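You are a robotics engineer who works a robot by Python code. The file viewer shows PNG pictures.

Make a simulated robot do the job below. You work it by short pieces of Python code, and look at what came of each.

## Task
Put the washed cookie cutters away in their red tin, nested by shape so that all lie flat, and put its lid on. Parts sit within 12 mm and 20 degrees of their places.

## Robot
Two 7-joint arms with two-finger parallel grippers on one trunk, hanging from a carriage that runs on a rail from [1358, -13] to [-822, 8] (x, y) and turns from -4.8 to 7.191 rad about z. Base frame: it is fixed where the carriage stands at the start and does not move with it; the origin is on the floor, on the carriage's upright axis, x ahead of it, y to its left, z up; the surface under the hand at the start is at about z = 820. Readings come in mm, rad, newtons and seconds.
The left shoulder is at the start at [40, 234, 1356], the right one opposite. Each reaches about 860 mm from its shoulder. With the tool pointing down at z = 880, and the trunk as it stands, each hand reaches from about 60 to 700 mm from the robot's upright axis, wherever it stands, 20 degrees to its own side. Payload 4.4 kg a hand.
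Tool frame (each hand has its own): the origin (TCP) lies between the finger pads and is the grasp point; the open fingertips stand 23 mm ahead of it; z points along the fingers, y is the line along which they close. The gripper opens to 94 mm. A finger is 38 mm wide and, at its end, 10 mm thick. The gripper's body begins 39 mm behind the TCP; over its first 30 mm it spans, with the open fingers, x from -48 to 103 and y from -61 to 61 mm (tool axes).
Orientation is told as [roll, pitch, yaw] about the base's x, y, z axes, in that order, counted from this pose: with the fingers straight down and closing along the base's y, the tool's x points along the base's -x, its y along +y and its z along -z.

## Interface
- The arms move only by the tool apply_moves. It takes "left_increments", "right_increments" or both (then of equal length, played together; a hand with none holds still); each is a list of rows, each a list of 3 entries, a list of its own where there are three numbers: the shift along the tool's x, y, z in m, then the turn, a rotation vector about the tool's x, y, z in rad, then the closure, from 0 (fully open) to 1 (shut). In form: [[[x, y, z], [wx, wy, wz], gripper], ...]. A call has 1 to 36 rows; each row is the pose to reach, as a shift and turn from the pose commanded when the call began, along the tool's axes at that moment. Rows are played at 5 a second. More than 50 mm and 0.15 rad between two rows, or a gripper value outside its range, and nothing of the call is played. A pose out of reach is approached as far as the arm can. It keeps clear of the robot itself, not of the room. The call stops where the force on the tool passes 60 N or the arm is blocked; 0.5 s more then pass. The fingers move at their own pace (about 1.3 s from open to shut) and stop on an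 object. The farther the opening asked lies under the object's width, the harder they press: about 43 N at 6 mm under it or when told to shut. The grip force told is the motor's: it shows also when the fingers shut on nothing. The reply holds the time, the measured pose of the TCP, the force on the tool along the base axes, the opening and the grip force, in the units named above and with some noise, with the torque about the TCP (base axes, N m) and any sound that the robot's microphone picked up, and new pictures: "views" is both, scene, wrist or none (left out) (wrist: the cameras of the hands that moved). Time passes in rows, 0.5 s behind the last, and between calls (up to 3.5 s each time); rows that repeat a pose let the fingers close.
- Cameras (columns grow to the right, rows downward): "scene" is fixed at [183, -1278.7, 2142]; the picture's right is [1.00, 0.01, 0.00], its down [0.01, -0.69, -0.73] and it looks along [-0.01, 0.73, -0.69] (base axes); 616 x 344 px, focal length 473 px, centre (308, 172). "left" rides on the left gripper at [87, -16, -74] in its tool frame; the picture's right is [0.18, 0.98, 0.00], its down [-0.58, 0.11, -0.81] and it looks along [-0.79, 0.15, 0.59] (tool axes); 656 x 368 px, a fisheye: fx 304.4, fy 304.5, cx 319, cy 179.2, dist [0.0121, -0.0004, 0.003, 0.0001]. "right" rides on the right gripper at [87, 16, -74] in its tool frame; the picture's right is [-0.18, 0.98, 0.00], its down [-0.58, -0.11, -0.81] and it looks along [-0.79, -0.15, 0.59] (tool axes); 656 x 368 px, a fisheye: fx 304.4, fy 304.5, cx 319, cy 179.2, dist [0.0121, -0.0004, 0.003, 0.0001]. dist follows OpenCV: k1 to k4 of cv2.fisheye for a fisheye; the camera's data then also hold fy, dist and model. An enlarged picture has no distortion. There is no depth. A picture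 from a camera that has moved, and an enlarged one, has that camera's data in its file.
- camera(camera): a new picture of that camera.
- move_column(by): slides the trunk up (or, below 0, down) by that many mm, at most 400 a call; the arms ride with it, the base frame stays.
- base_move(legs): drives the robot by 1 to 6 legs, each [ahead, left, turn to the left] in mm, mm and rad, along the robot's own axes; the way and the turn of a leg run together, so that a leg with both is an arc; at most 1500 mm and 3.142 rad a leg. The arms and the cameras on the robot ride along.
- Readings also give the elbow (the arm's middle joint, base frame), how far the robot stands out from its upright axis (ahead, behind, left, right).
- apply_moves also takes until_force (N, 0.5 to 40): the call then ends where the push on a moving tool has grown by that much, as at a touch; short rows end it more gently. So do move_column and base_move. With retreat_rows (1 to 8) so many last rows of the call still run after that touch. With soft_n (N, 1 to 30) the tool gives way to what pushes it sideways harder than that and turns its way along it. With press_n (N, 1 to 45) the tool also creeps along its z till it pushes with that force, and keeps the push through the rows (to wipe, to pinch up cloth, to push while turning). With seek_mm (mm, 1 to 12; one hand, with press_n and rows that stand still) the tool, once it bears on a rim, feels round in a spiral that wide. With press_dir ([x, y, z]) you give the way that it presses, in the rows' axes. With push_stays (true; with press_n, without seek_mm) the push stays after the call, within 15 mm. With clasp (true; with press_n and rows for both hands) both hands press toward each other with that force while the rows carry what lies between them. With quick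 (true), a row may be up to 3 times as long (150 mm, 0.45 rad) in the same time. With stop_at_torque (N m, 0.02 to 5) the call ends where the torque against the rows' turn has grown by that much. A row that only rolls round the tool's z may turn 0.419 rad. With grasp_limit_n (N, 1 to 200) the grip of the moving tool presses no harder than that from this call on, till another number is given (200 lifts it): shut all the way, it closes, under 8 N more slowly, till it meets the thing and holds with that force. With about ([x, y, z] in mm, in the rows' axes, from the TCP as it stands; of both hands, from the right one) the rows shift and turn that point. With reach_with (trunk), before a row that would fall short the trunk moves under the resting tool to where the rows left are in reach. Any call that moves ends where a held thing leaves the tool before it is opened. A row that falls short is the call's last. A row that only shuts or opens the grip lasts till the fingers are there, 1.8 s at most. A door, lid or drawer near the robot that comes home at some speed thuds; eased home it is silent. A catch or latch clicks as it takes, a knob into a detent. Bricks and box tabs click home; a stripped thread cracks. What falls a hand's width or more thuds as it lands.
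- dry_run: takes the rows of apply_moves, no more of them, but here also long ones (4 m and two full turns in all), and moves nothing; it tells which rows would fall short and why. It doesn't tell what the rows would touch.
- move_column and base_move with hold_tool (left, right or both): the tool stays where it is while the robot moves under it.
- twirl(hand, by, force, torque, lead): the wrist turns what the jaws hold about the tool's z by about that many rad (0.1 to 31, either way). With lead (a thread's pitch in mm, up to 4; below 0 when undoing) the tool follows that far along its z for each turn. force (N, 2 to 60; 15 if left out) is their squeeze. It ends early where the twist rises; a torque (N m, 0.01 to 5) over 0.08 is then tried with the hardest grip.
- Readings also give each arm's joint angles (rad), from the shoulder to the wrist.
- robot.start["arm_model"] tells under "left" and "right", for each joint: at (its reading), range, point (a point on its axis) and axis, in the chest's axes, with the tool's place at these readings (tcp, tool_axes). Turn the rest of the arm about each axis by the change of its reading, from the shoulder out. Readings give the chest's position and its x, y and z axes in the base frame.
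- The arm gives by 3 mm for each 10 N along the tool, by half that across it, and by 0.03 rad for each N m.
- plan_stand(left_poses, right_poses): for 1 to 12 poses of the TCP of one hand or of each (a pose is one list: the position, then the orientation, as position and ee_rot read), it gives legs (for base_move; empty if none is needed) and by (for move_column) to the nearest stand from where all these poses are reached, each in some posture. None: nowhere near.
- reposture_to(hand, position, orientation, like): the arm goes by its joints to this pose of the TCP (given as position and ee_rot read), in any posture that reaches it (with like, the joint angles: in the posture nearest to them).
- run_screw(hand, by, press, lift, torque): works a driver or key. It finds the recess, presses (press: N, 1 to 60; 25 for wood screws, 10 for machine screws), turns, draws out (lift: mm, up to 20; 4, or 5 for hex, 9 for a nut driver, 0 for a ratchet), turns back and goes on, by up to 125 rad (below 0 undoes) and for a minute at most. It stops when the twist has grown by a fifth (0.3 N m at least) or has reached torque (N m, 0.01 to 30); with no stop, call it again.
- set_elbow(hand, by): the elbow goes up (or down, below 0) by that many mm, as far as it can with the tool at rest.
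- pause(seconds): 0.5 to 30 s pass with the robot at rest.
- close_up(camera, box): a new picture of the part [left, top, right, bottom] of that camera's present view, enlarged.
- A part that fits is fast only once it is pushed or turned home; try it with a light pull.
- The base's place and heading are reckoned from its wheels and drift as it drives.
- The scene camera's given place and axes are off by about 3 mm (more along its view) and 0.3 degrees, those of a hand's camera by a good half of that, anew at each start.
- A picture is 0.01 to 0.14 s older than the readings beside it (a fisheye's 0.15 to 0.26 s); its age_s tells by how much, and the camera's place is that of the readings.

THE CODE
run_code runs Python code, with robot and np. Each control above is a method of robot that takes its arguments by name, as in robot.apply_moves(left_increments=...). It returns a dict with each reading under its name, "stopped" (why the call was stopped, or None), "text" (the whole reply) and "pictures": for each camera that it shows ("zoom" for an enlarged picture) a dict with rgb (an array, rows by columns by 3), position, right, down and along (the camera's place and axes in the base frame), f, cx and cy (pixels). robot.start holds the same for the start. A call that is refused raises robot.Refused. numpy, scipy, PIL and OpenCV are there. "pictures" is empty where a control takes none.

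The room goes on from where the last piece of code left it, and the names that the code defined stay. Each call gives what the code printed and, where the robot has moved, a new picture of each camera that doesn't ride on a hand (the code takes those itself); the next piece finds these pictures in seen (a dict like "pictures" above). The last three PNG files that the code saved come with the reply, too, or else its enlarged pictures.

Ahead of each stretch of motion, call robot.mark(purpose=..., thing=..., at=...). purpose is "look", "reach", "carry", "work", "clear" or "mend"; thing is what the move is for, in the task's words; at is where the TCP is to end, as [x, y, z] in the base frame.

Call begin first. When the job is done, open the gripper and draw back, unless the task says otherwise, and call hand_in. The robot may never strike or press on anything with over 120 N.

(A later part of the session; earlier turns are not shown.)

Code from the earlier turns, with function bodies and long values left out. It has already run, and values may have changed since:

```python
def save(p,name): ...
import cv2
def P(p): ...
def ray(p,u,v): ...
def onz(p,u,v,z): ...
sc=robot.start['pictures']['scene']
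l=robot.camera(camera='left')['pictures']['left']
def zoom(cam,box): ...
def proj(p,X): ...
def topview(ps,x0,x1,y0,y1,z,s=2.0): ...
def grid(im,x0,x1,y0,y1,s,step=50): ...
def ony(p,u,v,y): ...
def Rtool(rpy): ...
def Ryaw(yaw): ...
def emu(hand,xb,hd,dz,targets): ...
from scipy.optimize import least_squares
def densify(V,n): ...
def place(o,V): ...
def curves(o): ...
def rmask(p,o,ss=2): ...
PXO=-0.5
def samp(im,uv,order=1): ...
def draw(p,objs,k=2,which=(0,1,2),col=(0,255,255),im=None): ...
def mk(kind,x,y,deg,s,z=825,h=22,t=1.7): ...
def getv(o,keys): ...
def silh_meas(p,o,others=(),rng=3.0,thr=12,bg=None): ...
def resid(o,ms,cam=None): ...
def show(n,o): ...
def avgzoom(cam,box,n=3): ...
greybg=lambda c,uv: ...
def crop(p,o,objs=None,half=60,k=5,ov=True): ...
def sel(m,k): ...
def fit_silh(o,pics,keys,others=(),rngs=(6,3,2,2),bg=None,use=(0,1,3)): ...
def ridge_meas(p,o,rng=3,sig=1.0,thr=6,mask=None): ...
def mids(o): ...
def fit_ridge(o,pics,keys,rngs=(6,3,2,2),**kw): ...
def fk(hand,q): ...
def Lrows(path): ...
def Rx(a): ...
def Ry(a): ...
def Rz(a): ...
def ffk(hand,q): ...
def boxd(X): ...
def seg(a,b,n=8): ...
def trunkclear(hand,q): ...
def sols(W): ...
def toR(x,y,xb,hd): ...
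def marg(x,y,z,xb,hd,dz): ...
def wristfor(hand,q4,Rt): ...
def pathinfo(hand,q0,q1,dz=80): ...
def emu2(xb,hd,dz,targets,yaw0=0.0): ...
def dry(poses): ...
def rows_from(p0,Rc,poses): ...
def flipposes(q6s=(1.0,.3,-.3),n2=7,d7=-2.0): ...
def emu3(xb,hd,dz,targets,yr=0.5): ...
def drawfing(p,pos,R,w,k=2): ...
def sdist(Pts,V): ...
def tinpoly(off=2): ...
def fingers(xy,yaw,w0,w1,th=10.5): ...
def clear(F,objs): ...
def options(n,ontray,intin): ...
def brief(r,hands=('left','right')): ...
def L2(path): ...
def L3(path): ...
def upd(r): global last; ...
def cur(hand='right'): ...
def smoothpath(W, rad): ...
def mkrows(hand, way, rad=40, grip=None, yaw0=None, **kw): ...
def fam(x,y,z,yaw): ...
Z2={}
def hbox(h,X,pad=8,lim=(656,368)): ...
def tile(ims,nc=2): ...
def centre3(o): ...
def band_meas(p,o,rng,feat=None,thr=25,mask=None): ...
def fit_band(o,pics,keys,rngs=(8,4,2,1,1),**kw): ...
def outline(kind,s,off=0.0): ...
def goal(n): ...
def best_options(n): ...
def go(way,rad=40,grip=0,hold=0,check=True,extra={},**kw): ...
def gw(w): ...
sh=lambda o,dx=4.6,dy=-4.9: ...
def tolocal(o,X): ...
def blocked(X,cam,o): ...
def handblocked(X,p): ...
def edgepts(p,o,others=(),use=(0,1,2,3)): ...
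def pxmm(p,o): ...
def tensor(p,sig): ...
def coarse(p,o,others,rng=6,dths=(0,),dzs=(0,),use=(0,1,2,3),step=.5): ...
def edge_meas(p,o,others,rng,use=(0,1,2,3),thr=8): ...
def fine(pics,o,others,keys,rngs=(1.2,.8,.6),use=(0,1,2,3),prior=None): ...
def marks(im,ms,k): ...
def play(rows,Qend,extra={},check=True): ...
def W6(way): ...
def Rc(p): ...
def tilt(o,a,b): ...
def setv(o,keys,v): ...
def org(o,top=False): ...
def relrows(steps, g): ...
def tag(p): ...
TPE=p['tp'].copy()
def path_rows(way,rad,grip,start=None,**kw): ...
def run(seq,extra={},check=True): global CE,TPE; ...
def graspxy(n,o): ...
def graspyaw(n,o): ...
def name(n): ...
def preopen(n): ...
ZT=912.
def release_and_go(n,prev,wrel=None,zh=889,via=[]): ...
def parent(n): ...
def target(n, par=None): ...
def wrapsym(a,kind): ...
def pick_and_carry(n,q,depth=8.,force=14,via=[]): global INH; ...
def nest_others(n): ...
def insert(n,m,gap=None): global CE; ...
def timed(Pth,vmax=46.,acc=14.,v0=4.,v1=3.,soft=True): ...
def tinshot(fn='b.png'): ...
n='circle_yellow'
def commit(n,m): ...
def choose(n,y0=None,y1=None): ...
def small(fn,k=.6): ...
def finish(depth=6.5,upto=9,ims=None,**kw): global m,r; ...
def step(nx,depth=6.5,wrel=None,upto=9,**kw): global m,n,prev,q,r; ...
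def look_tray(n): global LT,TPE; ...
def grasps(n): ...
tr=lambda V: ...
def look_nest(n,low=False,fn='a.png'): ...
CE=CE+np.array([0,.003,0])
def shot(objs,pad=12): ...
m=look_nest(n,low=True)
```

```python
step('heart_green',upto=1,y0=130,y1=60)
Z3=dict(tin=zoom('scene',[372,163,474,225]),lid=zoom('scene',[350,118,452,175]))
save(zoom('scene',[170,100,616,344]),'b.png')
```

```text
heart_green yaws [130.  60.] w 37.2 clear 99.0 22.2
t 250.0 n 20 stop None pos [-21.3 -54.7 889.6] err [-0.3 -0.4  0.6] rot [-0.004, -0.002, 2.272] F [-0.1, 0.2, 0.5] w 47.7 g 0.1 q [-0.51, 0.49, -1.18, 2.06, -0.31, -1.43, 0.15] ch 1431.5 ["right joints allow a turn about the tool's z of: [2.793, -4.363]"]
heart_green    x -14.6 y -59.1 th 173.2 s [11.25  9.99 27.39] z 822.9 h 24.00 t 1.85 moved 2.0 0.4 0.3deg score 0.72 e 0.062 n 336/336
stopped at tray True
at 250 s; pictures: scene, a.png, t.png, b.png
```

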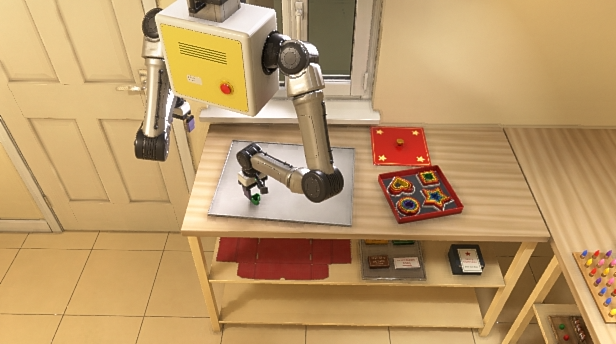

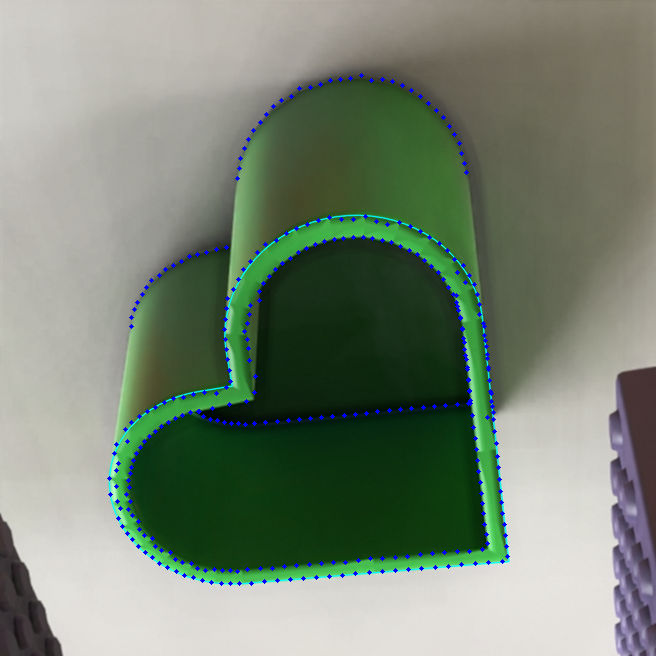

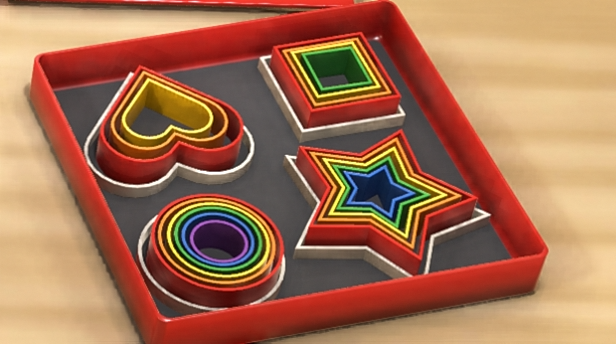

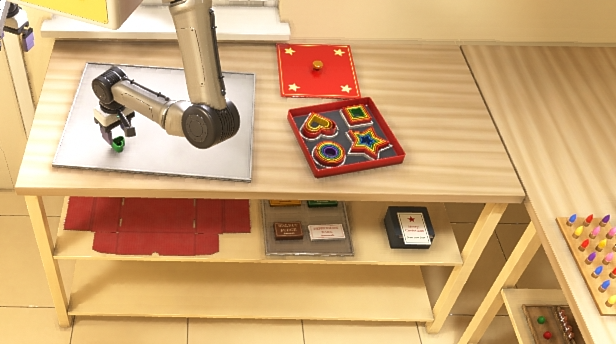

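```python
finish(upto=2); save({'rgb':draw(m['p'],[m['held'],m['par']],1,which=(0,2))},'b.png')
HL=tag(robot.camera(camera='right')['pictures']['right']); save(HL,'c.png')
```

```text
t 252.7 n 6 stop None pos [-17.8 -53.5 863. ] err [ 1.2  0.4 -0.7] rot [-0.003, -0.004, 2.272] F [-0.5, 0.7, 0.1] w 36.0 g 10.9 q [-0.49, 0.48, -1.16, 1.98, -0.29, -1.36, 0.15] ch 1431.5 ["right joints allow a turn about the tool's z of: [2.793, -4.363]"]
t 256.8 n 19 stop None pos [538.2  24.  896.4] err [ 0.3 -1.5  1.5] rot [-0.003, -0.004, 1.044] F [0.5, 0.1, -0.2] w 36.0 g 11.3 q [-0.3, 1.19, -0.42, 1.55, 1.11, -0.87, 0.3] ch 1429.5 ["right joints allow a turn about the tool's z of: [5.061, -3.316]"]
held tool [ 6.8 -0.2 14.6] tilt -0.2 0.3 deg bottom z 857.8 score 0.66 e 0.071 n 270/271
 ring x 534.5 y 5.2 z 821.7 th 102.9 moved -2.6 -1.0 -0.2deg score 0.70 e 0.108 n 142/143
 ring x 532.8 y 14.5 z 821.7 th 101.7 moved -2.6 -1.2 -0.9deg score 0.76 e 0.084 n 210/210
to go -2.4 0.7 -1.0deg, clearance now 0.4, tips over rim 26.7
stopped at hover True
at 257 s; pictures: scene, u.png, b.png, c.png
```

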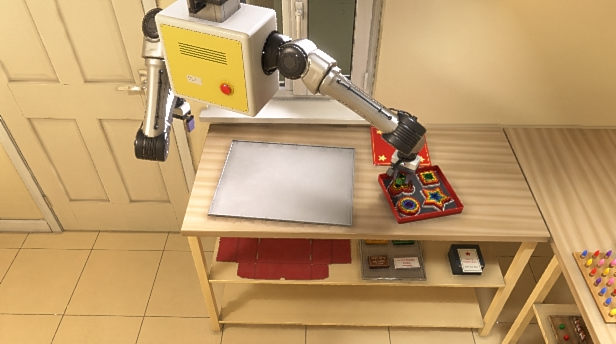

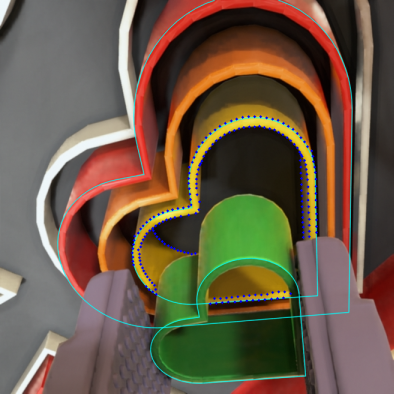

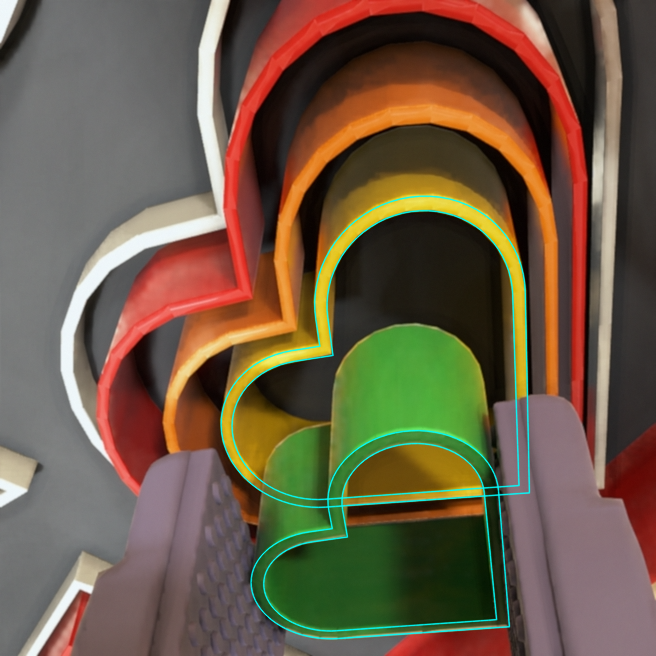

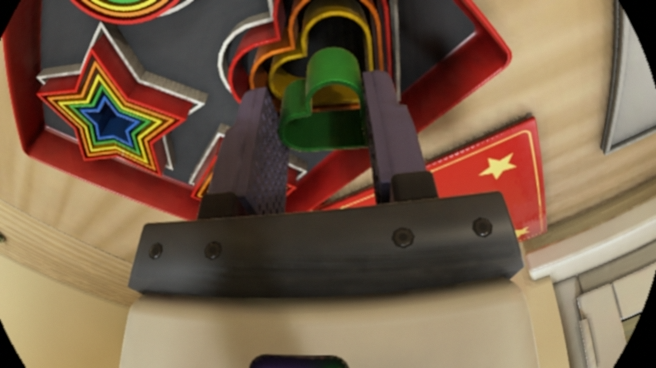

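```python
r=insert(n,m); m=look_nest(n,low=True); print(m['ok'])
HL=tag(robot.camera(camera='right')['pictures']['right']); save(HL,'c.png')
LZ=[tag(zoom('right',b)) for b in ([440,30,570,160],[480,100,560,180],[0,80,130,210])]
save(tile([p['rgb'] for p in LZ[:2]]),'b.png')
```

```text
t 258.5 n 6 stop None pos [535.3  25.9 871.2] err [-0.2  1.5 -0.7] rot [0.0, 0.001, 1.027] F [-0.1, -0.1, -0.6] w 36.0 g 11.5 q [-0.26, 1.12, -0.44, 1.47, 1.09, -0.88, 0.27] ch 1429.5 ["right joints allow a turn about the tool's z of: [4.887, -3.316]"]
held tool [ 6.4 -0.3 15.2] tilt -0.5 0.8 deg bottom z 832.4 score 0.62 e 0.100 n 257/260
 ring x 535.7 y 6.0 z 822.4 th 103.0 moved 1.2 0.8 -0.1deg score 0.71 e 0.110 n 145/145
 ring x 533.9 y 15.2 z 822.4 th 101.8 moved 1.1 0.7 0.0deg score 0.72 e 0.108 n 107/107
to go 1.3 -1.2 0.3deg, clearance now 1.2, tips over rim 1.3
True
at 259 s; pictures: scene, a.png, c.png, b.png
```

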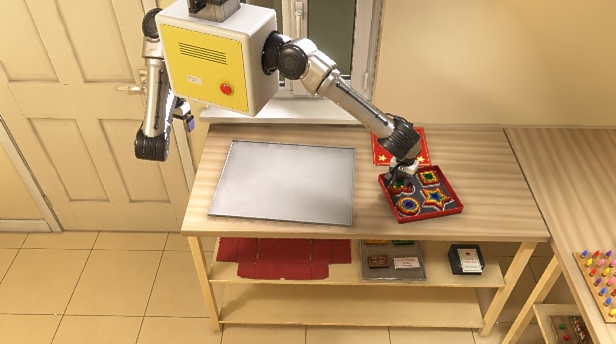

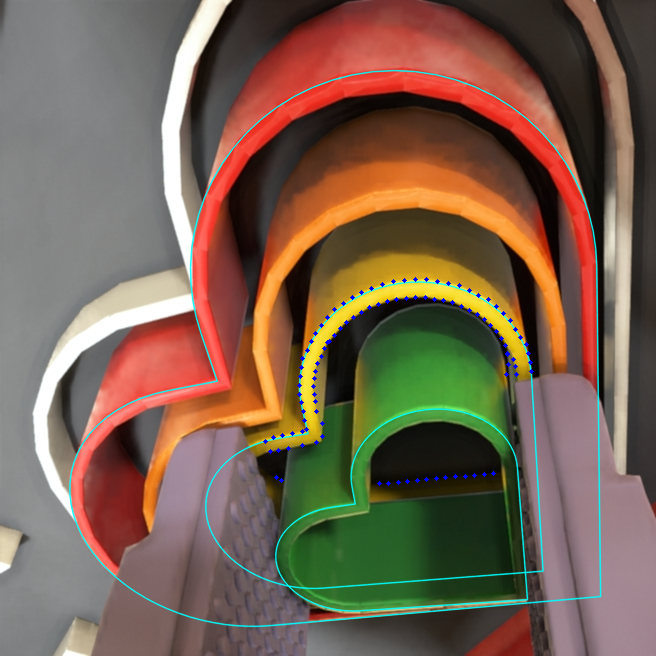

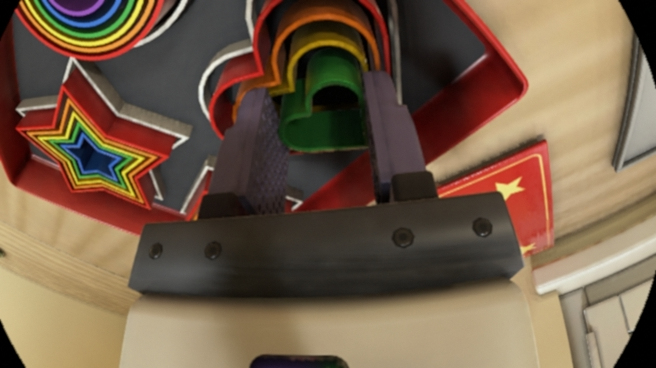

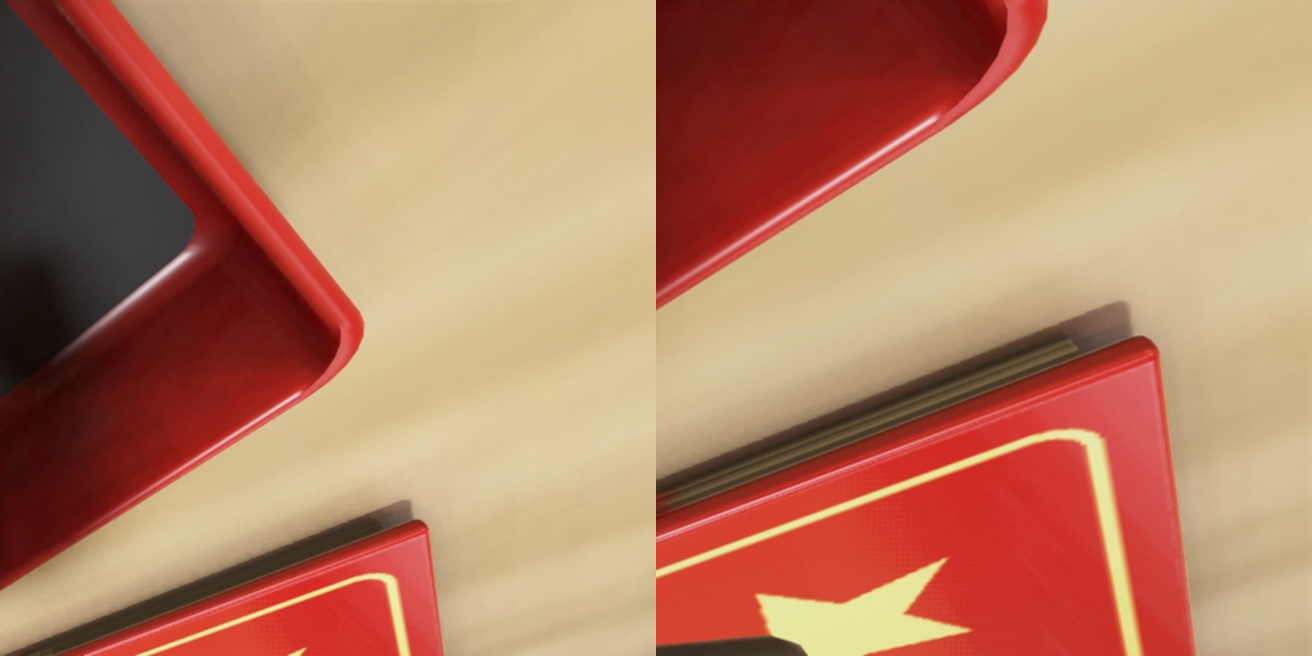

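```python
_o2=outline
def outline(kind,s,off=0.0):
    if kind!='rect': return _o2(kind,s,off)
    a,b=s[0]-off,s[1]-off; return densify([(a,-b),(a,b),(-a,b),(-a,-b)],40)
zl=Z3['lid']
for zt_ in(828,831,834):
    P3=[onz(zl,u/2,v/2,zt_)[:2] for u,v in((241,100),(886,117),(281,563))]; print(zt_,np.round(P3,1).tolist(),np.linalg.norm(P3[1]-P3[0]).round(1),np.linalg.norm(P3[2]-P3[0]).round(1),np.degrees(np.arctan2(*(P3[1]-P3[0])[::-1])).round(2),(P3[1]+P3[2])/2)
for zk in(850,856,862): print(zk,onz(zl,605/2,276/2,zk).round(1))
u,v=proj(sc,[560,285,845]); zk=zoom('scene',[u-20,v-12,u+20,v+12])
save(zk,'a.png')
b=(420,780,-180,440); save({'rgb':grid(topview([Z3['tin'],Z3['lid']],*b,831,1.8),*b,1.8)},'b.png')
# lid's near-left corner from the hand camera, for a range of heights
for zt_ in(826,828,830,832): print(zt_,onz(LZ[1],1158-656,352,zt_).round(1),'plug foot',onz(LZ[1],1072-656,333,819.5).round(1))
```

```text
828 [[445.4, 414.8], [684.7, 407.0], [437.2, 158.6]] 239.4 256.4 -1.88 [560.93618329 282.77994774]
831 [[444.8, 411.0], [683.5, 403.1], [436.6, 155.3]] 238.9 255.8 -1.88 [560.07331529 279.21492502]
834 [[444.2, 407.1], [682.4, 399.3], [436.0, 152.0]] 238.3 255.2 -1.88 [559.2104473  275.64990231]
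850 [561.4 286.5 850. ]
856 [559.6 279.2 856. ]
862 [557.9 271.9 862. ]
826 [441.5 153.  826. ] plug foot [446.9 152.7 819.5]
828 [442.1 149.8 828. ] plug foot [446.9 152.7 819.5]
830 [442.7 146.6 830. ] plug foot [446.9 152.7 819.5]
832 [443.3 143.4 832. ] plug foot [446.9 152.7 819.5]
at 259 s; pictures: a.png, b.png
```

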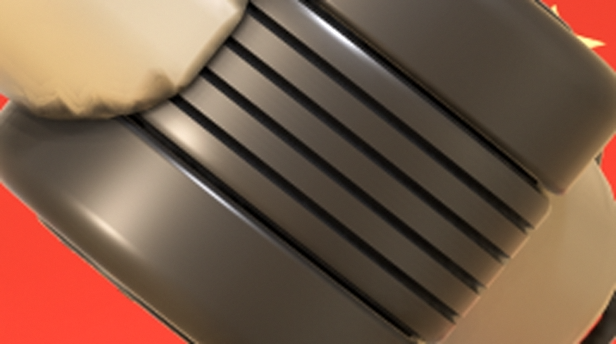

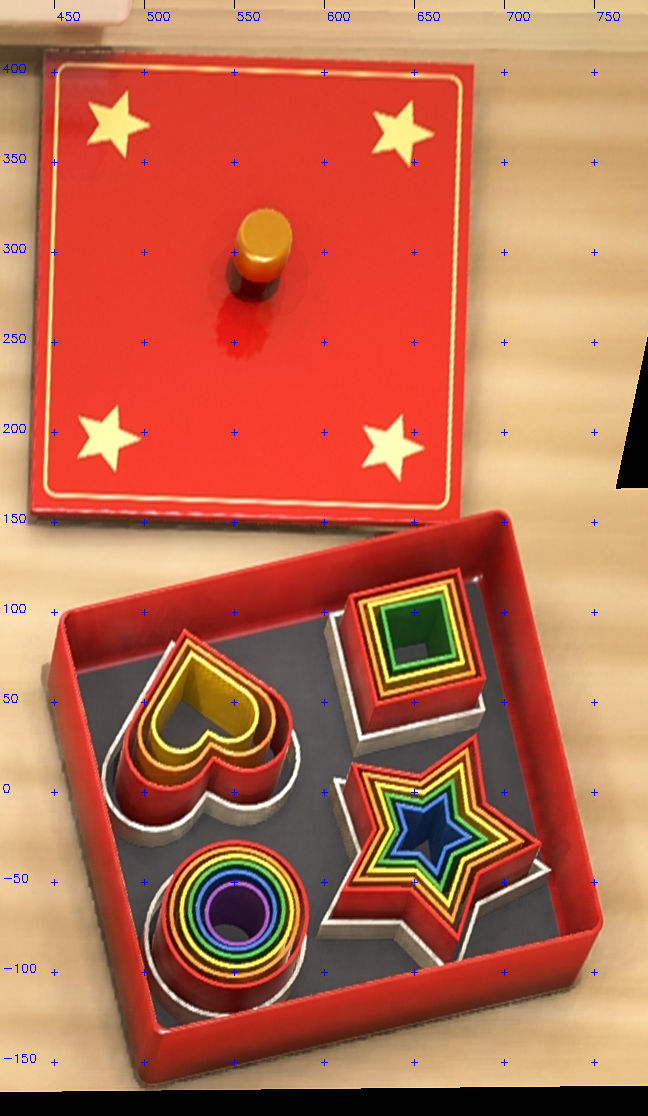

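```python
def trim(ms,k=3):
    out=[]
    for m_ in ms:
        j=m_['idx'][:,1]%40; out.append(sel(m_,(j>=k)&(j<40-k)))
    return out
def fit_rect(pics,o,keys,use,rngs=(3,2,1.2,1),others=(),filt=None,prior=None):
    for rng in rngs:
        ms=trim([edge_meas(p,o,others,rng,use) for p in pics])
        if filt: ms=[sel(m_,filt(m_)) for m_ in ms]
        def f(v):
            r=resid(setv(o,keys,v),ms)
            return r if not prior else np.r_[r,[(v[keys.index(k)]-m_)*w_ for k,(m_,w_) in prior.items()]]
        r=least_squares(f,getv(o,keys),loss='cauchy',f_scale=rng/5,x_scale=[.01 if k=='th' else 1 for k in keys]); o=setv(o,keys,r.x)
    return o,ms,np.median(np.abs(r.fun))
tin=mk('rect',596.2,-11.3,13.2,[127,120],z=819.5,h=34,t=2.5)
# silhouettes only: back and right top edges, front and left foot
sil=lambda m_:((m_['idx'][:,0]==0)&(m_['idx'][:,1]<80))|((m_['idx'][:,0]==1)&(m_['idx'][:,1]>=80))|((m_['idx'][:,0]==2)&(m_['idx'][:,1]>=80))
tin,ms,e=fit_rect([Z2['tin']],tin,['x','y','th','s0','s1','h'],(0,1,2),filt=sil); show('tin',tin); print(e)
save({'rgb':marks(draw(Z2['tin'],[tin],2,which=(0,1,2)),ms,2)},'a.png')
lid=mk('rect',560,279,88.1,[128,119.5],z=828,h=3,t=8)
lid,ms,e=fit_rect([Z3['lid']],lid,['x','y','th','s0','s1'],(0,)); show('lid',lid); print(e)
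im=marks(draw(Z3['lid'],[lid],2,which=(0,1)),ms,2); save({'rgb':im},'b.png')
q_=dict(Z3['lid']); save({'rgb':cv2.resize(q_['rgb'][110:210,255:355],None,fx=6,fy=6,interpolation=cv2.INTER_CUBIC)},'c.png')
```

```text
tin            x 596.3 y -11.5 th 13.1 s [127.6  119.99] z 819.5 h 32.76 t 2.50 0.10343701907948913
lid            x 559.1 y 279.8 th 88.3 s [127.83 120.31] z 828.0 h 3.00 t 8.00 0.0574697848883888
at 259 s; pictures: a.png, b.png, c.png
```

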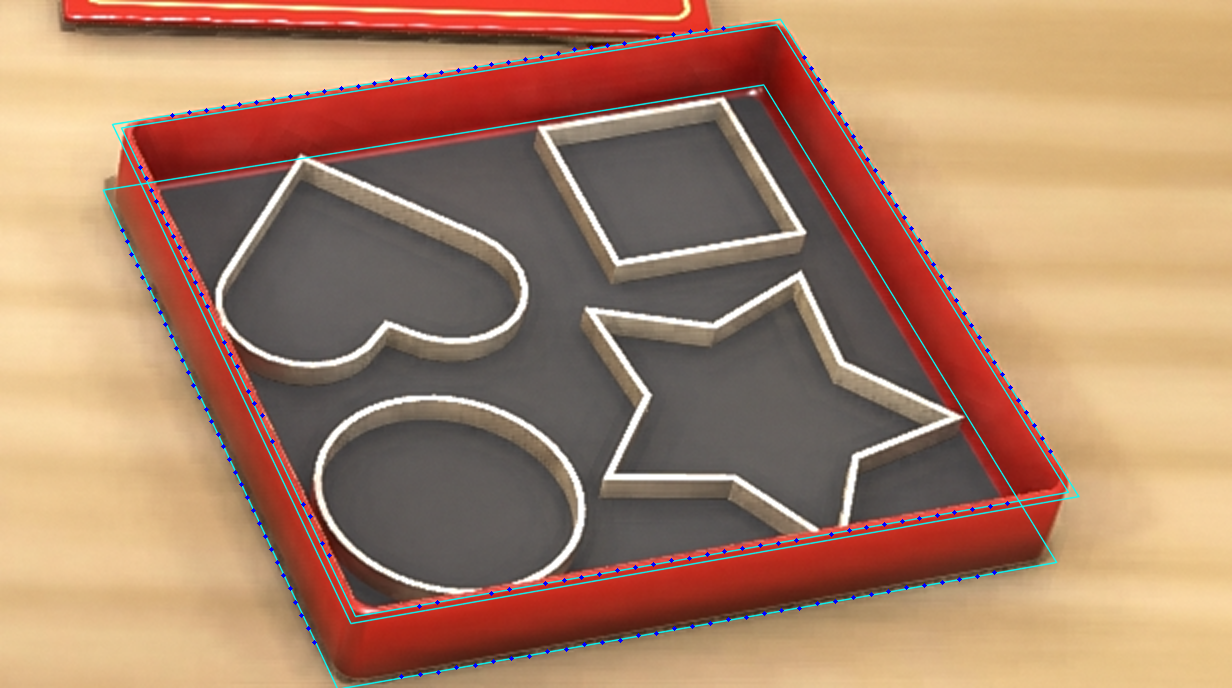

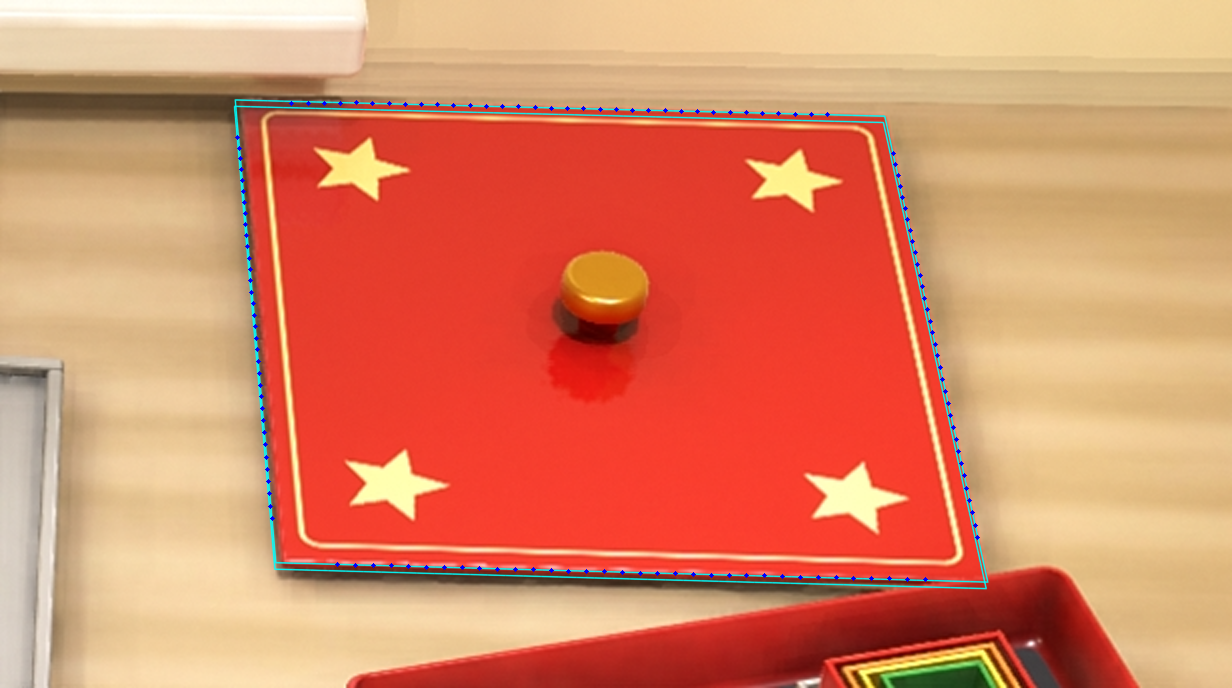

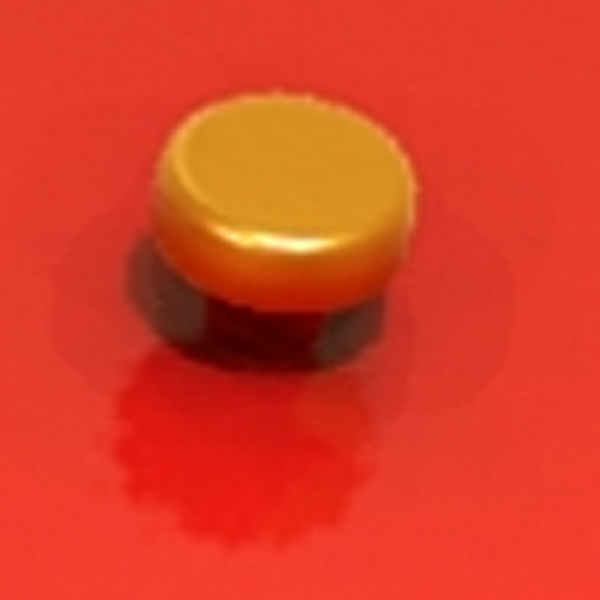

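```python
tinR=dict(tin,x=tin['x']+3.7,y=tin['y']-9.3,z=819.0,h=33,th=np.radians(13.15),s=[127.3,119.5])
TZ=[LZ[0],LZ[2],tag(zoom('right',[400,0,520,80])),tag(zoom('right',[400,90,500,190])),tag(zoom('right',[40,160,150,250])),tag(zoom('right',[0,40,60,160]))]
def rectify_edge(p,o,side,t0,t1,z,s=14,w=9):
    # strip across one wall, in the plane z; columns: outward distance from the model's outer edge
    a,b=o['s']; nrm=[(1,0),(0,1),(-1,0),(0,-1)][side]; tg=np.array([-nrm[1],nrm[0]]); d=a if side%2==0 else b
    D,Tt=np.meshgrid(np.arange(-w,w,1/s),np.arange(t0,t1,.25)); V=place(o,(np.array(nrm)*(d+D[...,None])+tg*Tt[...,None]).reshape(-1,2)).reshape(D.shape+(2,))
    uv=(proj(p,np.concatenate([V,np.full(D.shape+(1,),z)],-1))+PXO).astype(np.float32); im=cv2.remap(p['rgb'].astype(np.uint8),uv[...,0],uv[...,1],cv2.INTER_CUBIC)
    for k in range(-w,w): cv2.line(im,((k+w)*s,0),((k+w)*s,14 if k==0 else 6),(255,255,255),1)
    return im
save(tile([draw(p,[tinR],1,which=(0,2)) for p in TZ[:4]]),'a.png')
print(HL['position'])
```

```text
[477.62479479 -40.8994407  946.19069276]
at 259 s; pictures: a.png
```

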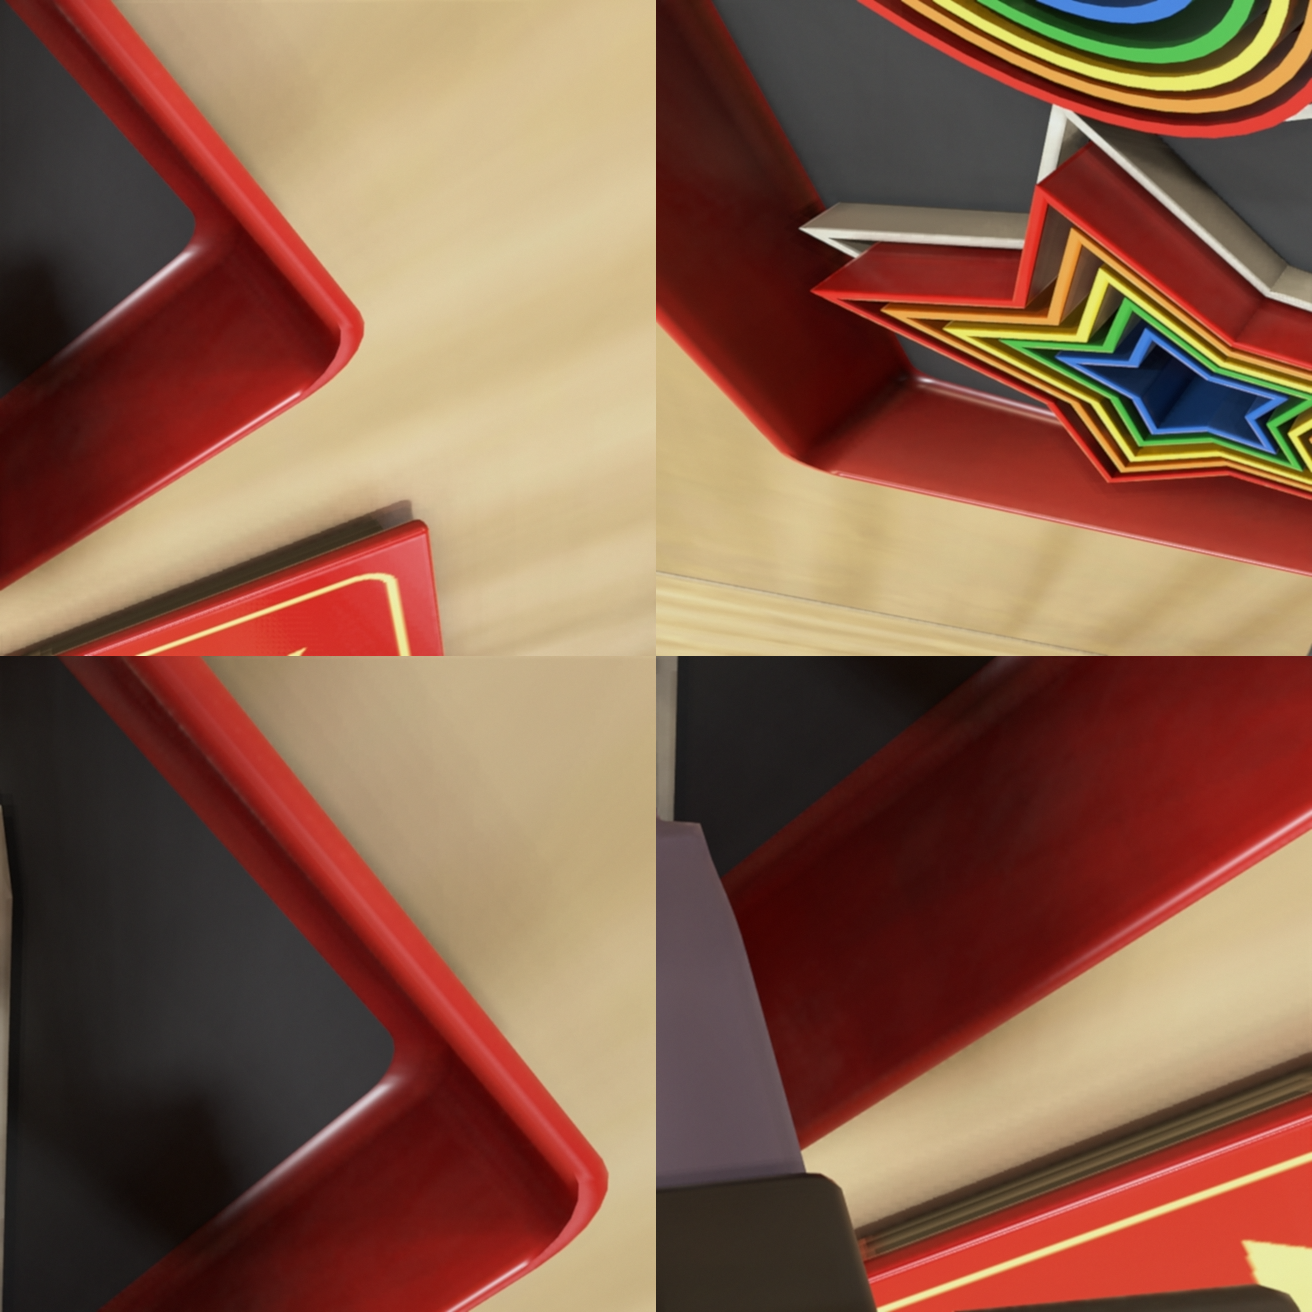

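```python
def drawseg(p,objs,k=1,which=(0,),im=None,col=(0,255,255)):
    if im is None: im=cv2.resize(np.asarray(p['rgb']).astype(np.uint8),None,fx=k,fy=k,interpolation=cv2.INTER_CUBIC)
    for o in objs:
        cs=curves(o)
        for w in which:
            X=cs[w]; ok=((X-p['position'])@np.asarray(p['along']))>15; uv=(proj(p,X)+PXO+.5)*k-.5; ok&=np.abs(uv).max(1)<1e4
            for i in range(len(X)):
                j=(i+1)%len(X)
                if ok[i] and ok[j]: cv2.line(im,tuple((uv[i]*16).astype(int).tolist()),tuple((uv[j]*16).astype(int).tolist()),col,1,cv2.LINE_AA,4)
    return im
def redsil(p,o,curve,rng,sides=(0,1,2,3),nsub=1):
    # outer silhouette of a red thing against the pale table
    X=mids(o)[curve]; cs=curves(o)[curve]; im=np.asarray(p['rgb']).astype(np.float32); H,W=im.shape[:2]
    tg=np.roll(cs,-1,0)-cs; tg/=np.linalg.norm(tg,axis=1,keepdims=True); nr=np.cross(tg,[0,0,1.]); i=np.arange(160)
    ok=(((X-p['position'])@np.asarray(p['along']))>15)&(i%40>=3)&(i%40<37)&np.isin(i//40,sides)&~handblocked(X,p)&~handblocked(X+nr*4,p)&~handblocked(X-nr*4,p)
    ds=np.arange(-rng,rng+.01,.05); uv=proj(p,X[:,None]+nr[:,None]*ds[None,:,None])+PXO
    ok&=(uv[...,0].min(1)>2)&(uv[...,0].max(1)<W-3)&(uv[...,1].min(1)>2)&(uv[...,1].max(1)<H-3)
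    if ok.sum()==0: return dict(p=p,idx=np.zeros((0,2),int),uv=np.zeros((0,2)),n=np.zeros((0,2)),w=0)
    uv=uv[ok]; pr=samp(im,uv); f=(pr[...,0]-pr[...,1])/(pr[...,0]+pr[...,1]+20); red=f>.27
    good=(f[:,:5].mean(1)>.3)&(f[:,-5:].mean(1)<.22)
    k=len(ds)-1-np.argmax(red[:,::-1],1); U=uv[np.arange(len(k)),k]
    T2=proj(p,X[ok]+tg[ok])-proj(p,X[ok]); T2/=np.linalg.norm(T2,axis=1,keepdims=True); nn=np.c_[T2[:,1],-T2[:,0]]
    return dict(p=p,idx=np.c_[np.full(ok.sum(),curve),i[ok]][good],uv=U[good],n=nn[good],w=1/np.median(p['f']/((X[ok]-p['position'])@np.asarray(p['along']))))
def fit_red(pics,o,keys,spec,rngs=(7,4,3,3),prior=None):
    for rng in rngs:
        ms=[redsil(p,o,c,rng,sd) for p in pics for c,sd in spec]; ms=[a for a in ms if len(a['uv'])]
        def f(v):
            r=resid(setv(o,keys,v),ms)
            return r if not prior else np.r_[r,[(v[keys.index(k)]-m_)*w_ for k,(m_,w_) in prior.items()]]
        r=least_squares(f,getv(o,keys),loss='cauchy',f_scale=rng/12,x_scale=[.01 if k=='th' else 1 for k in keys]); o=setv(o,keys,r.x)
    print('sides',np.bincount(np.concatenate([a['idx'][:,1]//40 for a in ms]),minlength=4),end=' ')
    return o,ms,np.median(np.abs(r.fun))
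for zz in (818,819,820):
    o,ms,e=fit_red(TZ,dict(tinR,z=zz),['x','y','th','s0','s1'],[(0,(0,1,2,3))]); show('tin',o); print(e)
tinR,ms,e=fit_red(TZ,tinR,['x','y','th','s0','s1'],[(0,(0,1,2,3))])
save(tile([drawseg(p,[dict(tinR,t=3)],1,which=(0,2)) for p in (TZ[2],TZ[1])]),'a.png')
o,ms,e=fit_red([Z2['tin']],tin,['x','y','th','s0','s1'],[(0,(0,1)),(1,(2,3))]); show('scene tin',o); print(e); tinS=o
o,ms,e=fit_red([Z3['lid']],dict(lid,z=825),['x','y','th','s0','s1'],[(0,(0,3)),(1,(1,2))]); show('scene lid',o); print(e); lidS=o
```

```text
sides [ 5 11 17 17] tin            x 603.7 y -21.1 th 13.0 s [130.19 122.64] z 818.0 h 33.00 t 2.50 0.012327473962845073
sides [ 6 11 17 17] tin            x 602.4 y -21.3 th 13.0 s [128.85 121.34] z 819.0 h 33.00 t 2.50 0.005364450756573993
sides [ 4 11 17 16] tin            x 601.5 y -21.5 th 13.0 s [127.84 120.05] z 820.0 h 33.00 t 2.50 0.004005419386423222
sides [ 6 11 17 17] sides [34 28 34 34] scene tin      x 597.8 y -9.6 th 13.1 s [125.91 118.52] z 819.5 h 32.76 t 2.50 0.08129025773669107
Traceback (most recent call last):
  File "code90", line 39, in <module>
    o,ms,e=fit_red([Z3['lid']],dict(lid,z=825),['x','y','th','s0','s1'],[(0,(0,3)),(1,(1,2))]); show('scene lid',o); print(e); lidS=o
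           ~~~~~~~^^^^^^^^^^^^^^^^^^^^^^^^^^^^^^^^^^^^^^^^^^^^^^^^^^^^^^^^^^^^^^^^^^^^^^^^^^^^
  File "code90", line 31, in fit_red
    r=least_squares(f,getv(o,keys),loss='cauchy',f_scale=rng/12,x_scale=[.01 if k=='th' else 1 for k in keys]); o=setv(o,keys,r.x)
  File "code90", line 29, in f
    r=resid(setv(o,keys,v),ms)
  File "code9", line 49, in resid
    return np.concatenate(out)
           ~~~~~~~~~~~~~~^^^^^
ValueError: need at least one array to concatenate
at 259 s; pictures: a.png
```

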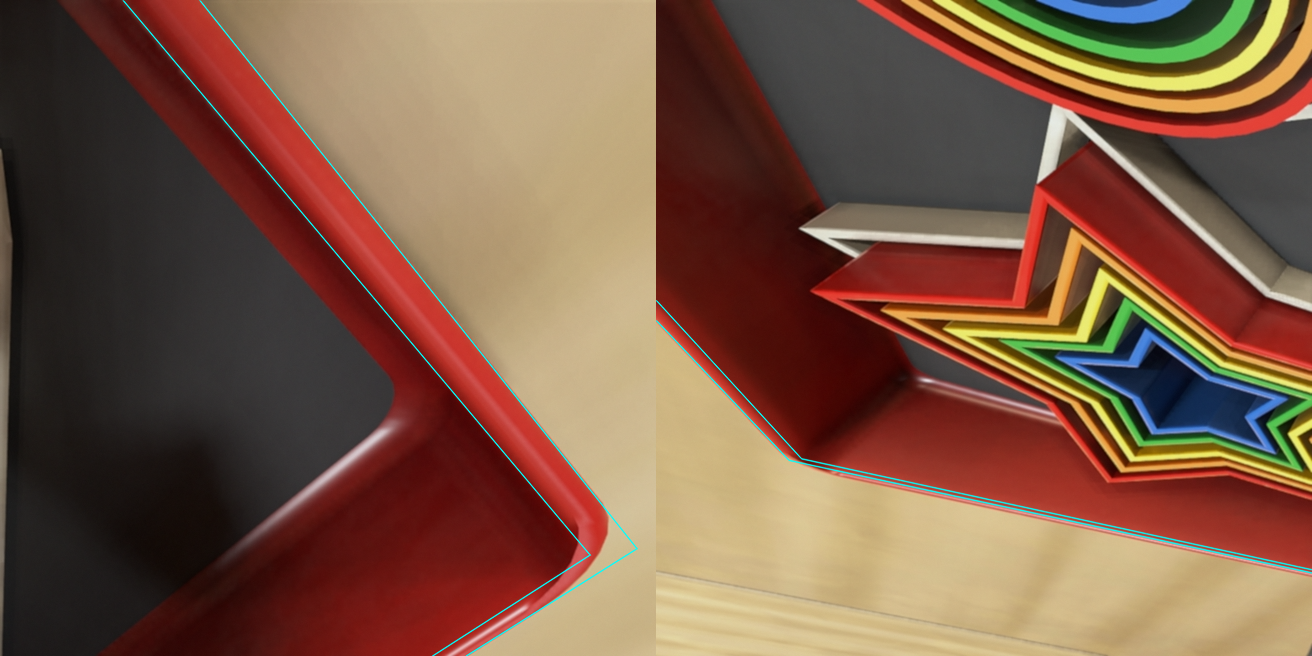

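```python
zs=zoom('scene',[345,100,405,134]); save({'rgb':cv2.resize(zs['rgb'],None,fx=2,fy=2,interpolation=cv2.INTER_CUBIC)},'a.png')
zh=tag(zoom('right',[500,220,600,320])); save(zh,'b.png')
save({'rgb':cv2.resize(l['rgb'][0:80,290:450],None,fx=6,fy=6,interpolation=cv2.INTER_CUBIC)},'c.png')
```

```text
at 259 s; pictures: a.png, b.png, c.png
```

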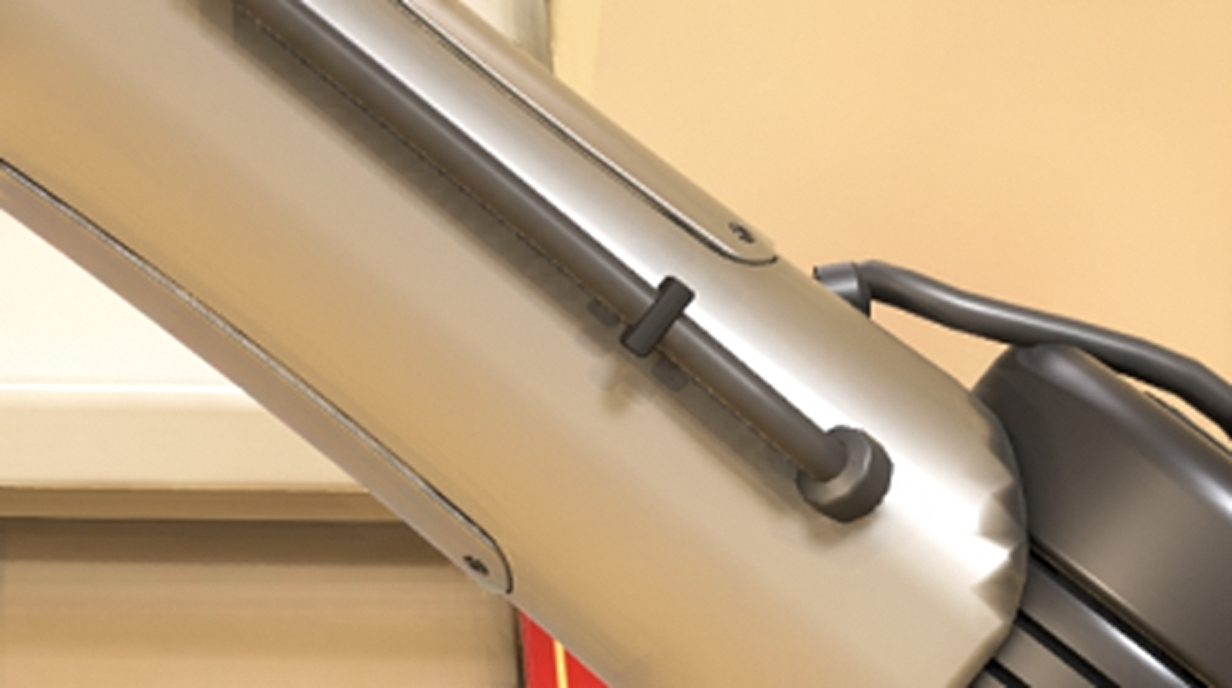

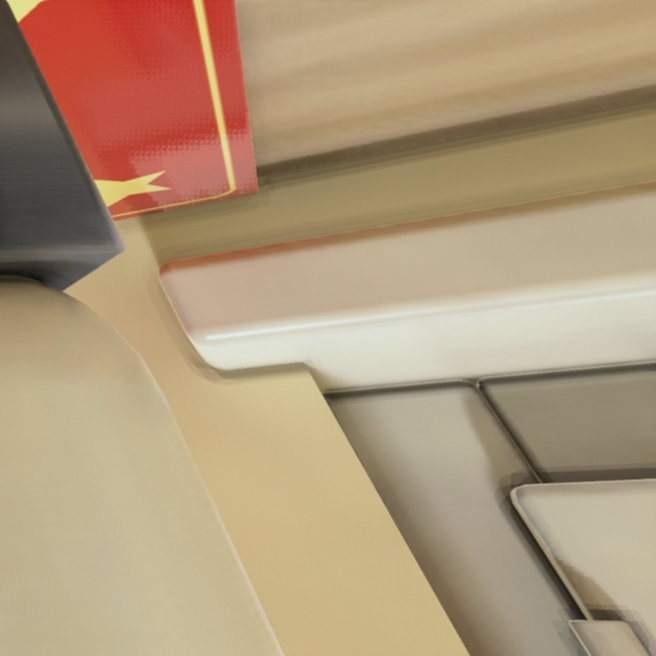

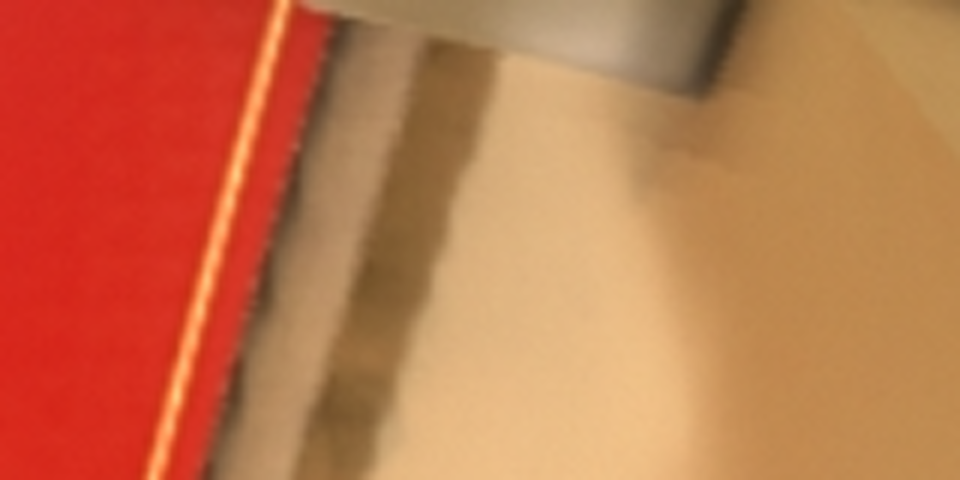

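```python
def tri(obs):
    A=np.zeros((3,3)); b=np.zeros(3)
    for p,u,v,off in obs:
        d=ray(p,u,v); M=np.eye(3)-np.outer(d,d); A+=M; b+=M@(np.asarray(p['position'])+off)
    return np.linalg.solve(A,b)
so=np.array([5,-10.5,0])
print('sill low corner',tri([(zh,160,266,0),(zl,361/2,75/2,so)]).round(1))
print('sill top corner',tri([(zh,196,338,0),(zl,365/2,17/2,so)]).round(1))
print('lid far corner',tri([(zh,258,191,0),(zl,241/2,100/2,so)]).round(1))
print('lid near corner',tri([(LZ[1],1158-656,352,0),(zl,281/2,563/2,so)]).round(1))
```

```text
sill low corner [490.2 389.8 850.9]
sill top corner [489.9 392.6 875.6]
lid far corner [450.4 405.4 827. ]
lid near corner [442.3 147.5 829. ]
at 259 s; pictures: none, as the robot has not moved
```

```python
commit(n,m); s=np.r_[TPE,CE]; KX=np.array([565.9,273.0]); yk=float(CE[2])
robot.mark(purpose='reach',thing="knob of the tin's lid, after letting go of the green heart cookie cutter",at=[565.9,273.0,856.])
seq=[(s,gw(46))]+path_rows([[s[0],s[1],ZT,yk],[*KX,ZT,yk],[*KX,888,yk]],[(ZT-s[2]-24,50),(60,20)],gw(46))
r=run(seq)
h=tag(robot.camera(camera='right')['pictures']['right']); save(h,'a.png')
u,v=proj(h,[*KX,848]); pk=tag(zoom('right',[u-60,v-60,u+60,v+60])); save(pk,'b.png')
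zt2=tinshot('c.png')
```

```text
t 261.7 n 13 stop None pos [567.6 273.3 887.5] err [ 1.7  0.3 -0.5] rot [0.006, 0.001, 1.027] F [-0.8, 0.5, 0.7] w 46.2 g 0.0 q [0.5, 0.69, -0.6, 0.92, 0.9, -1.22, 0.1] ch 1429.5 ["right joints allow a turn about the tool's z of: [3.665, -3.142]"]
at 262 s; pictures: scene, a.png, b.png, c.png
```

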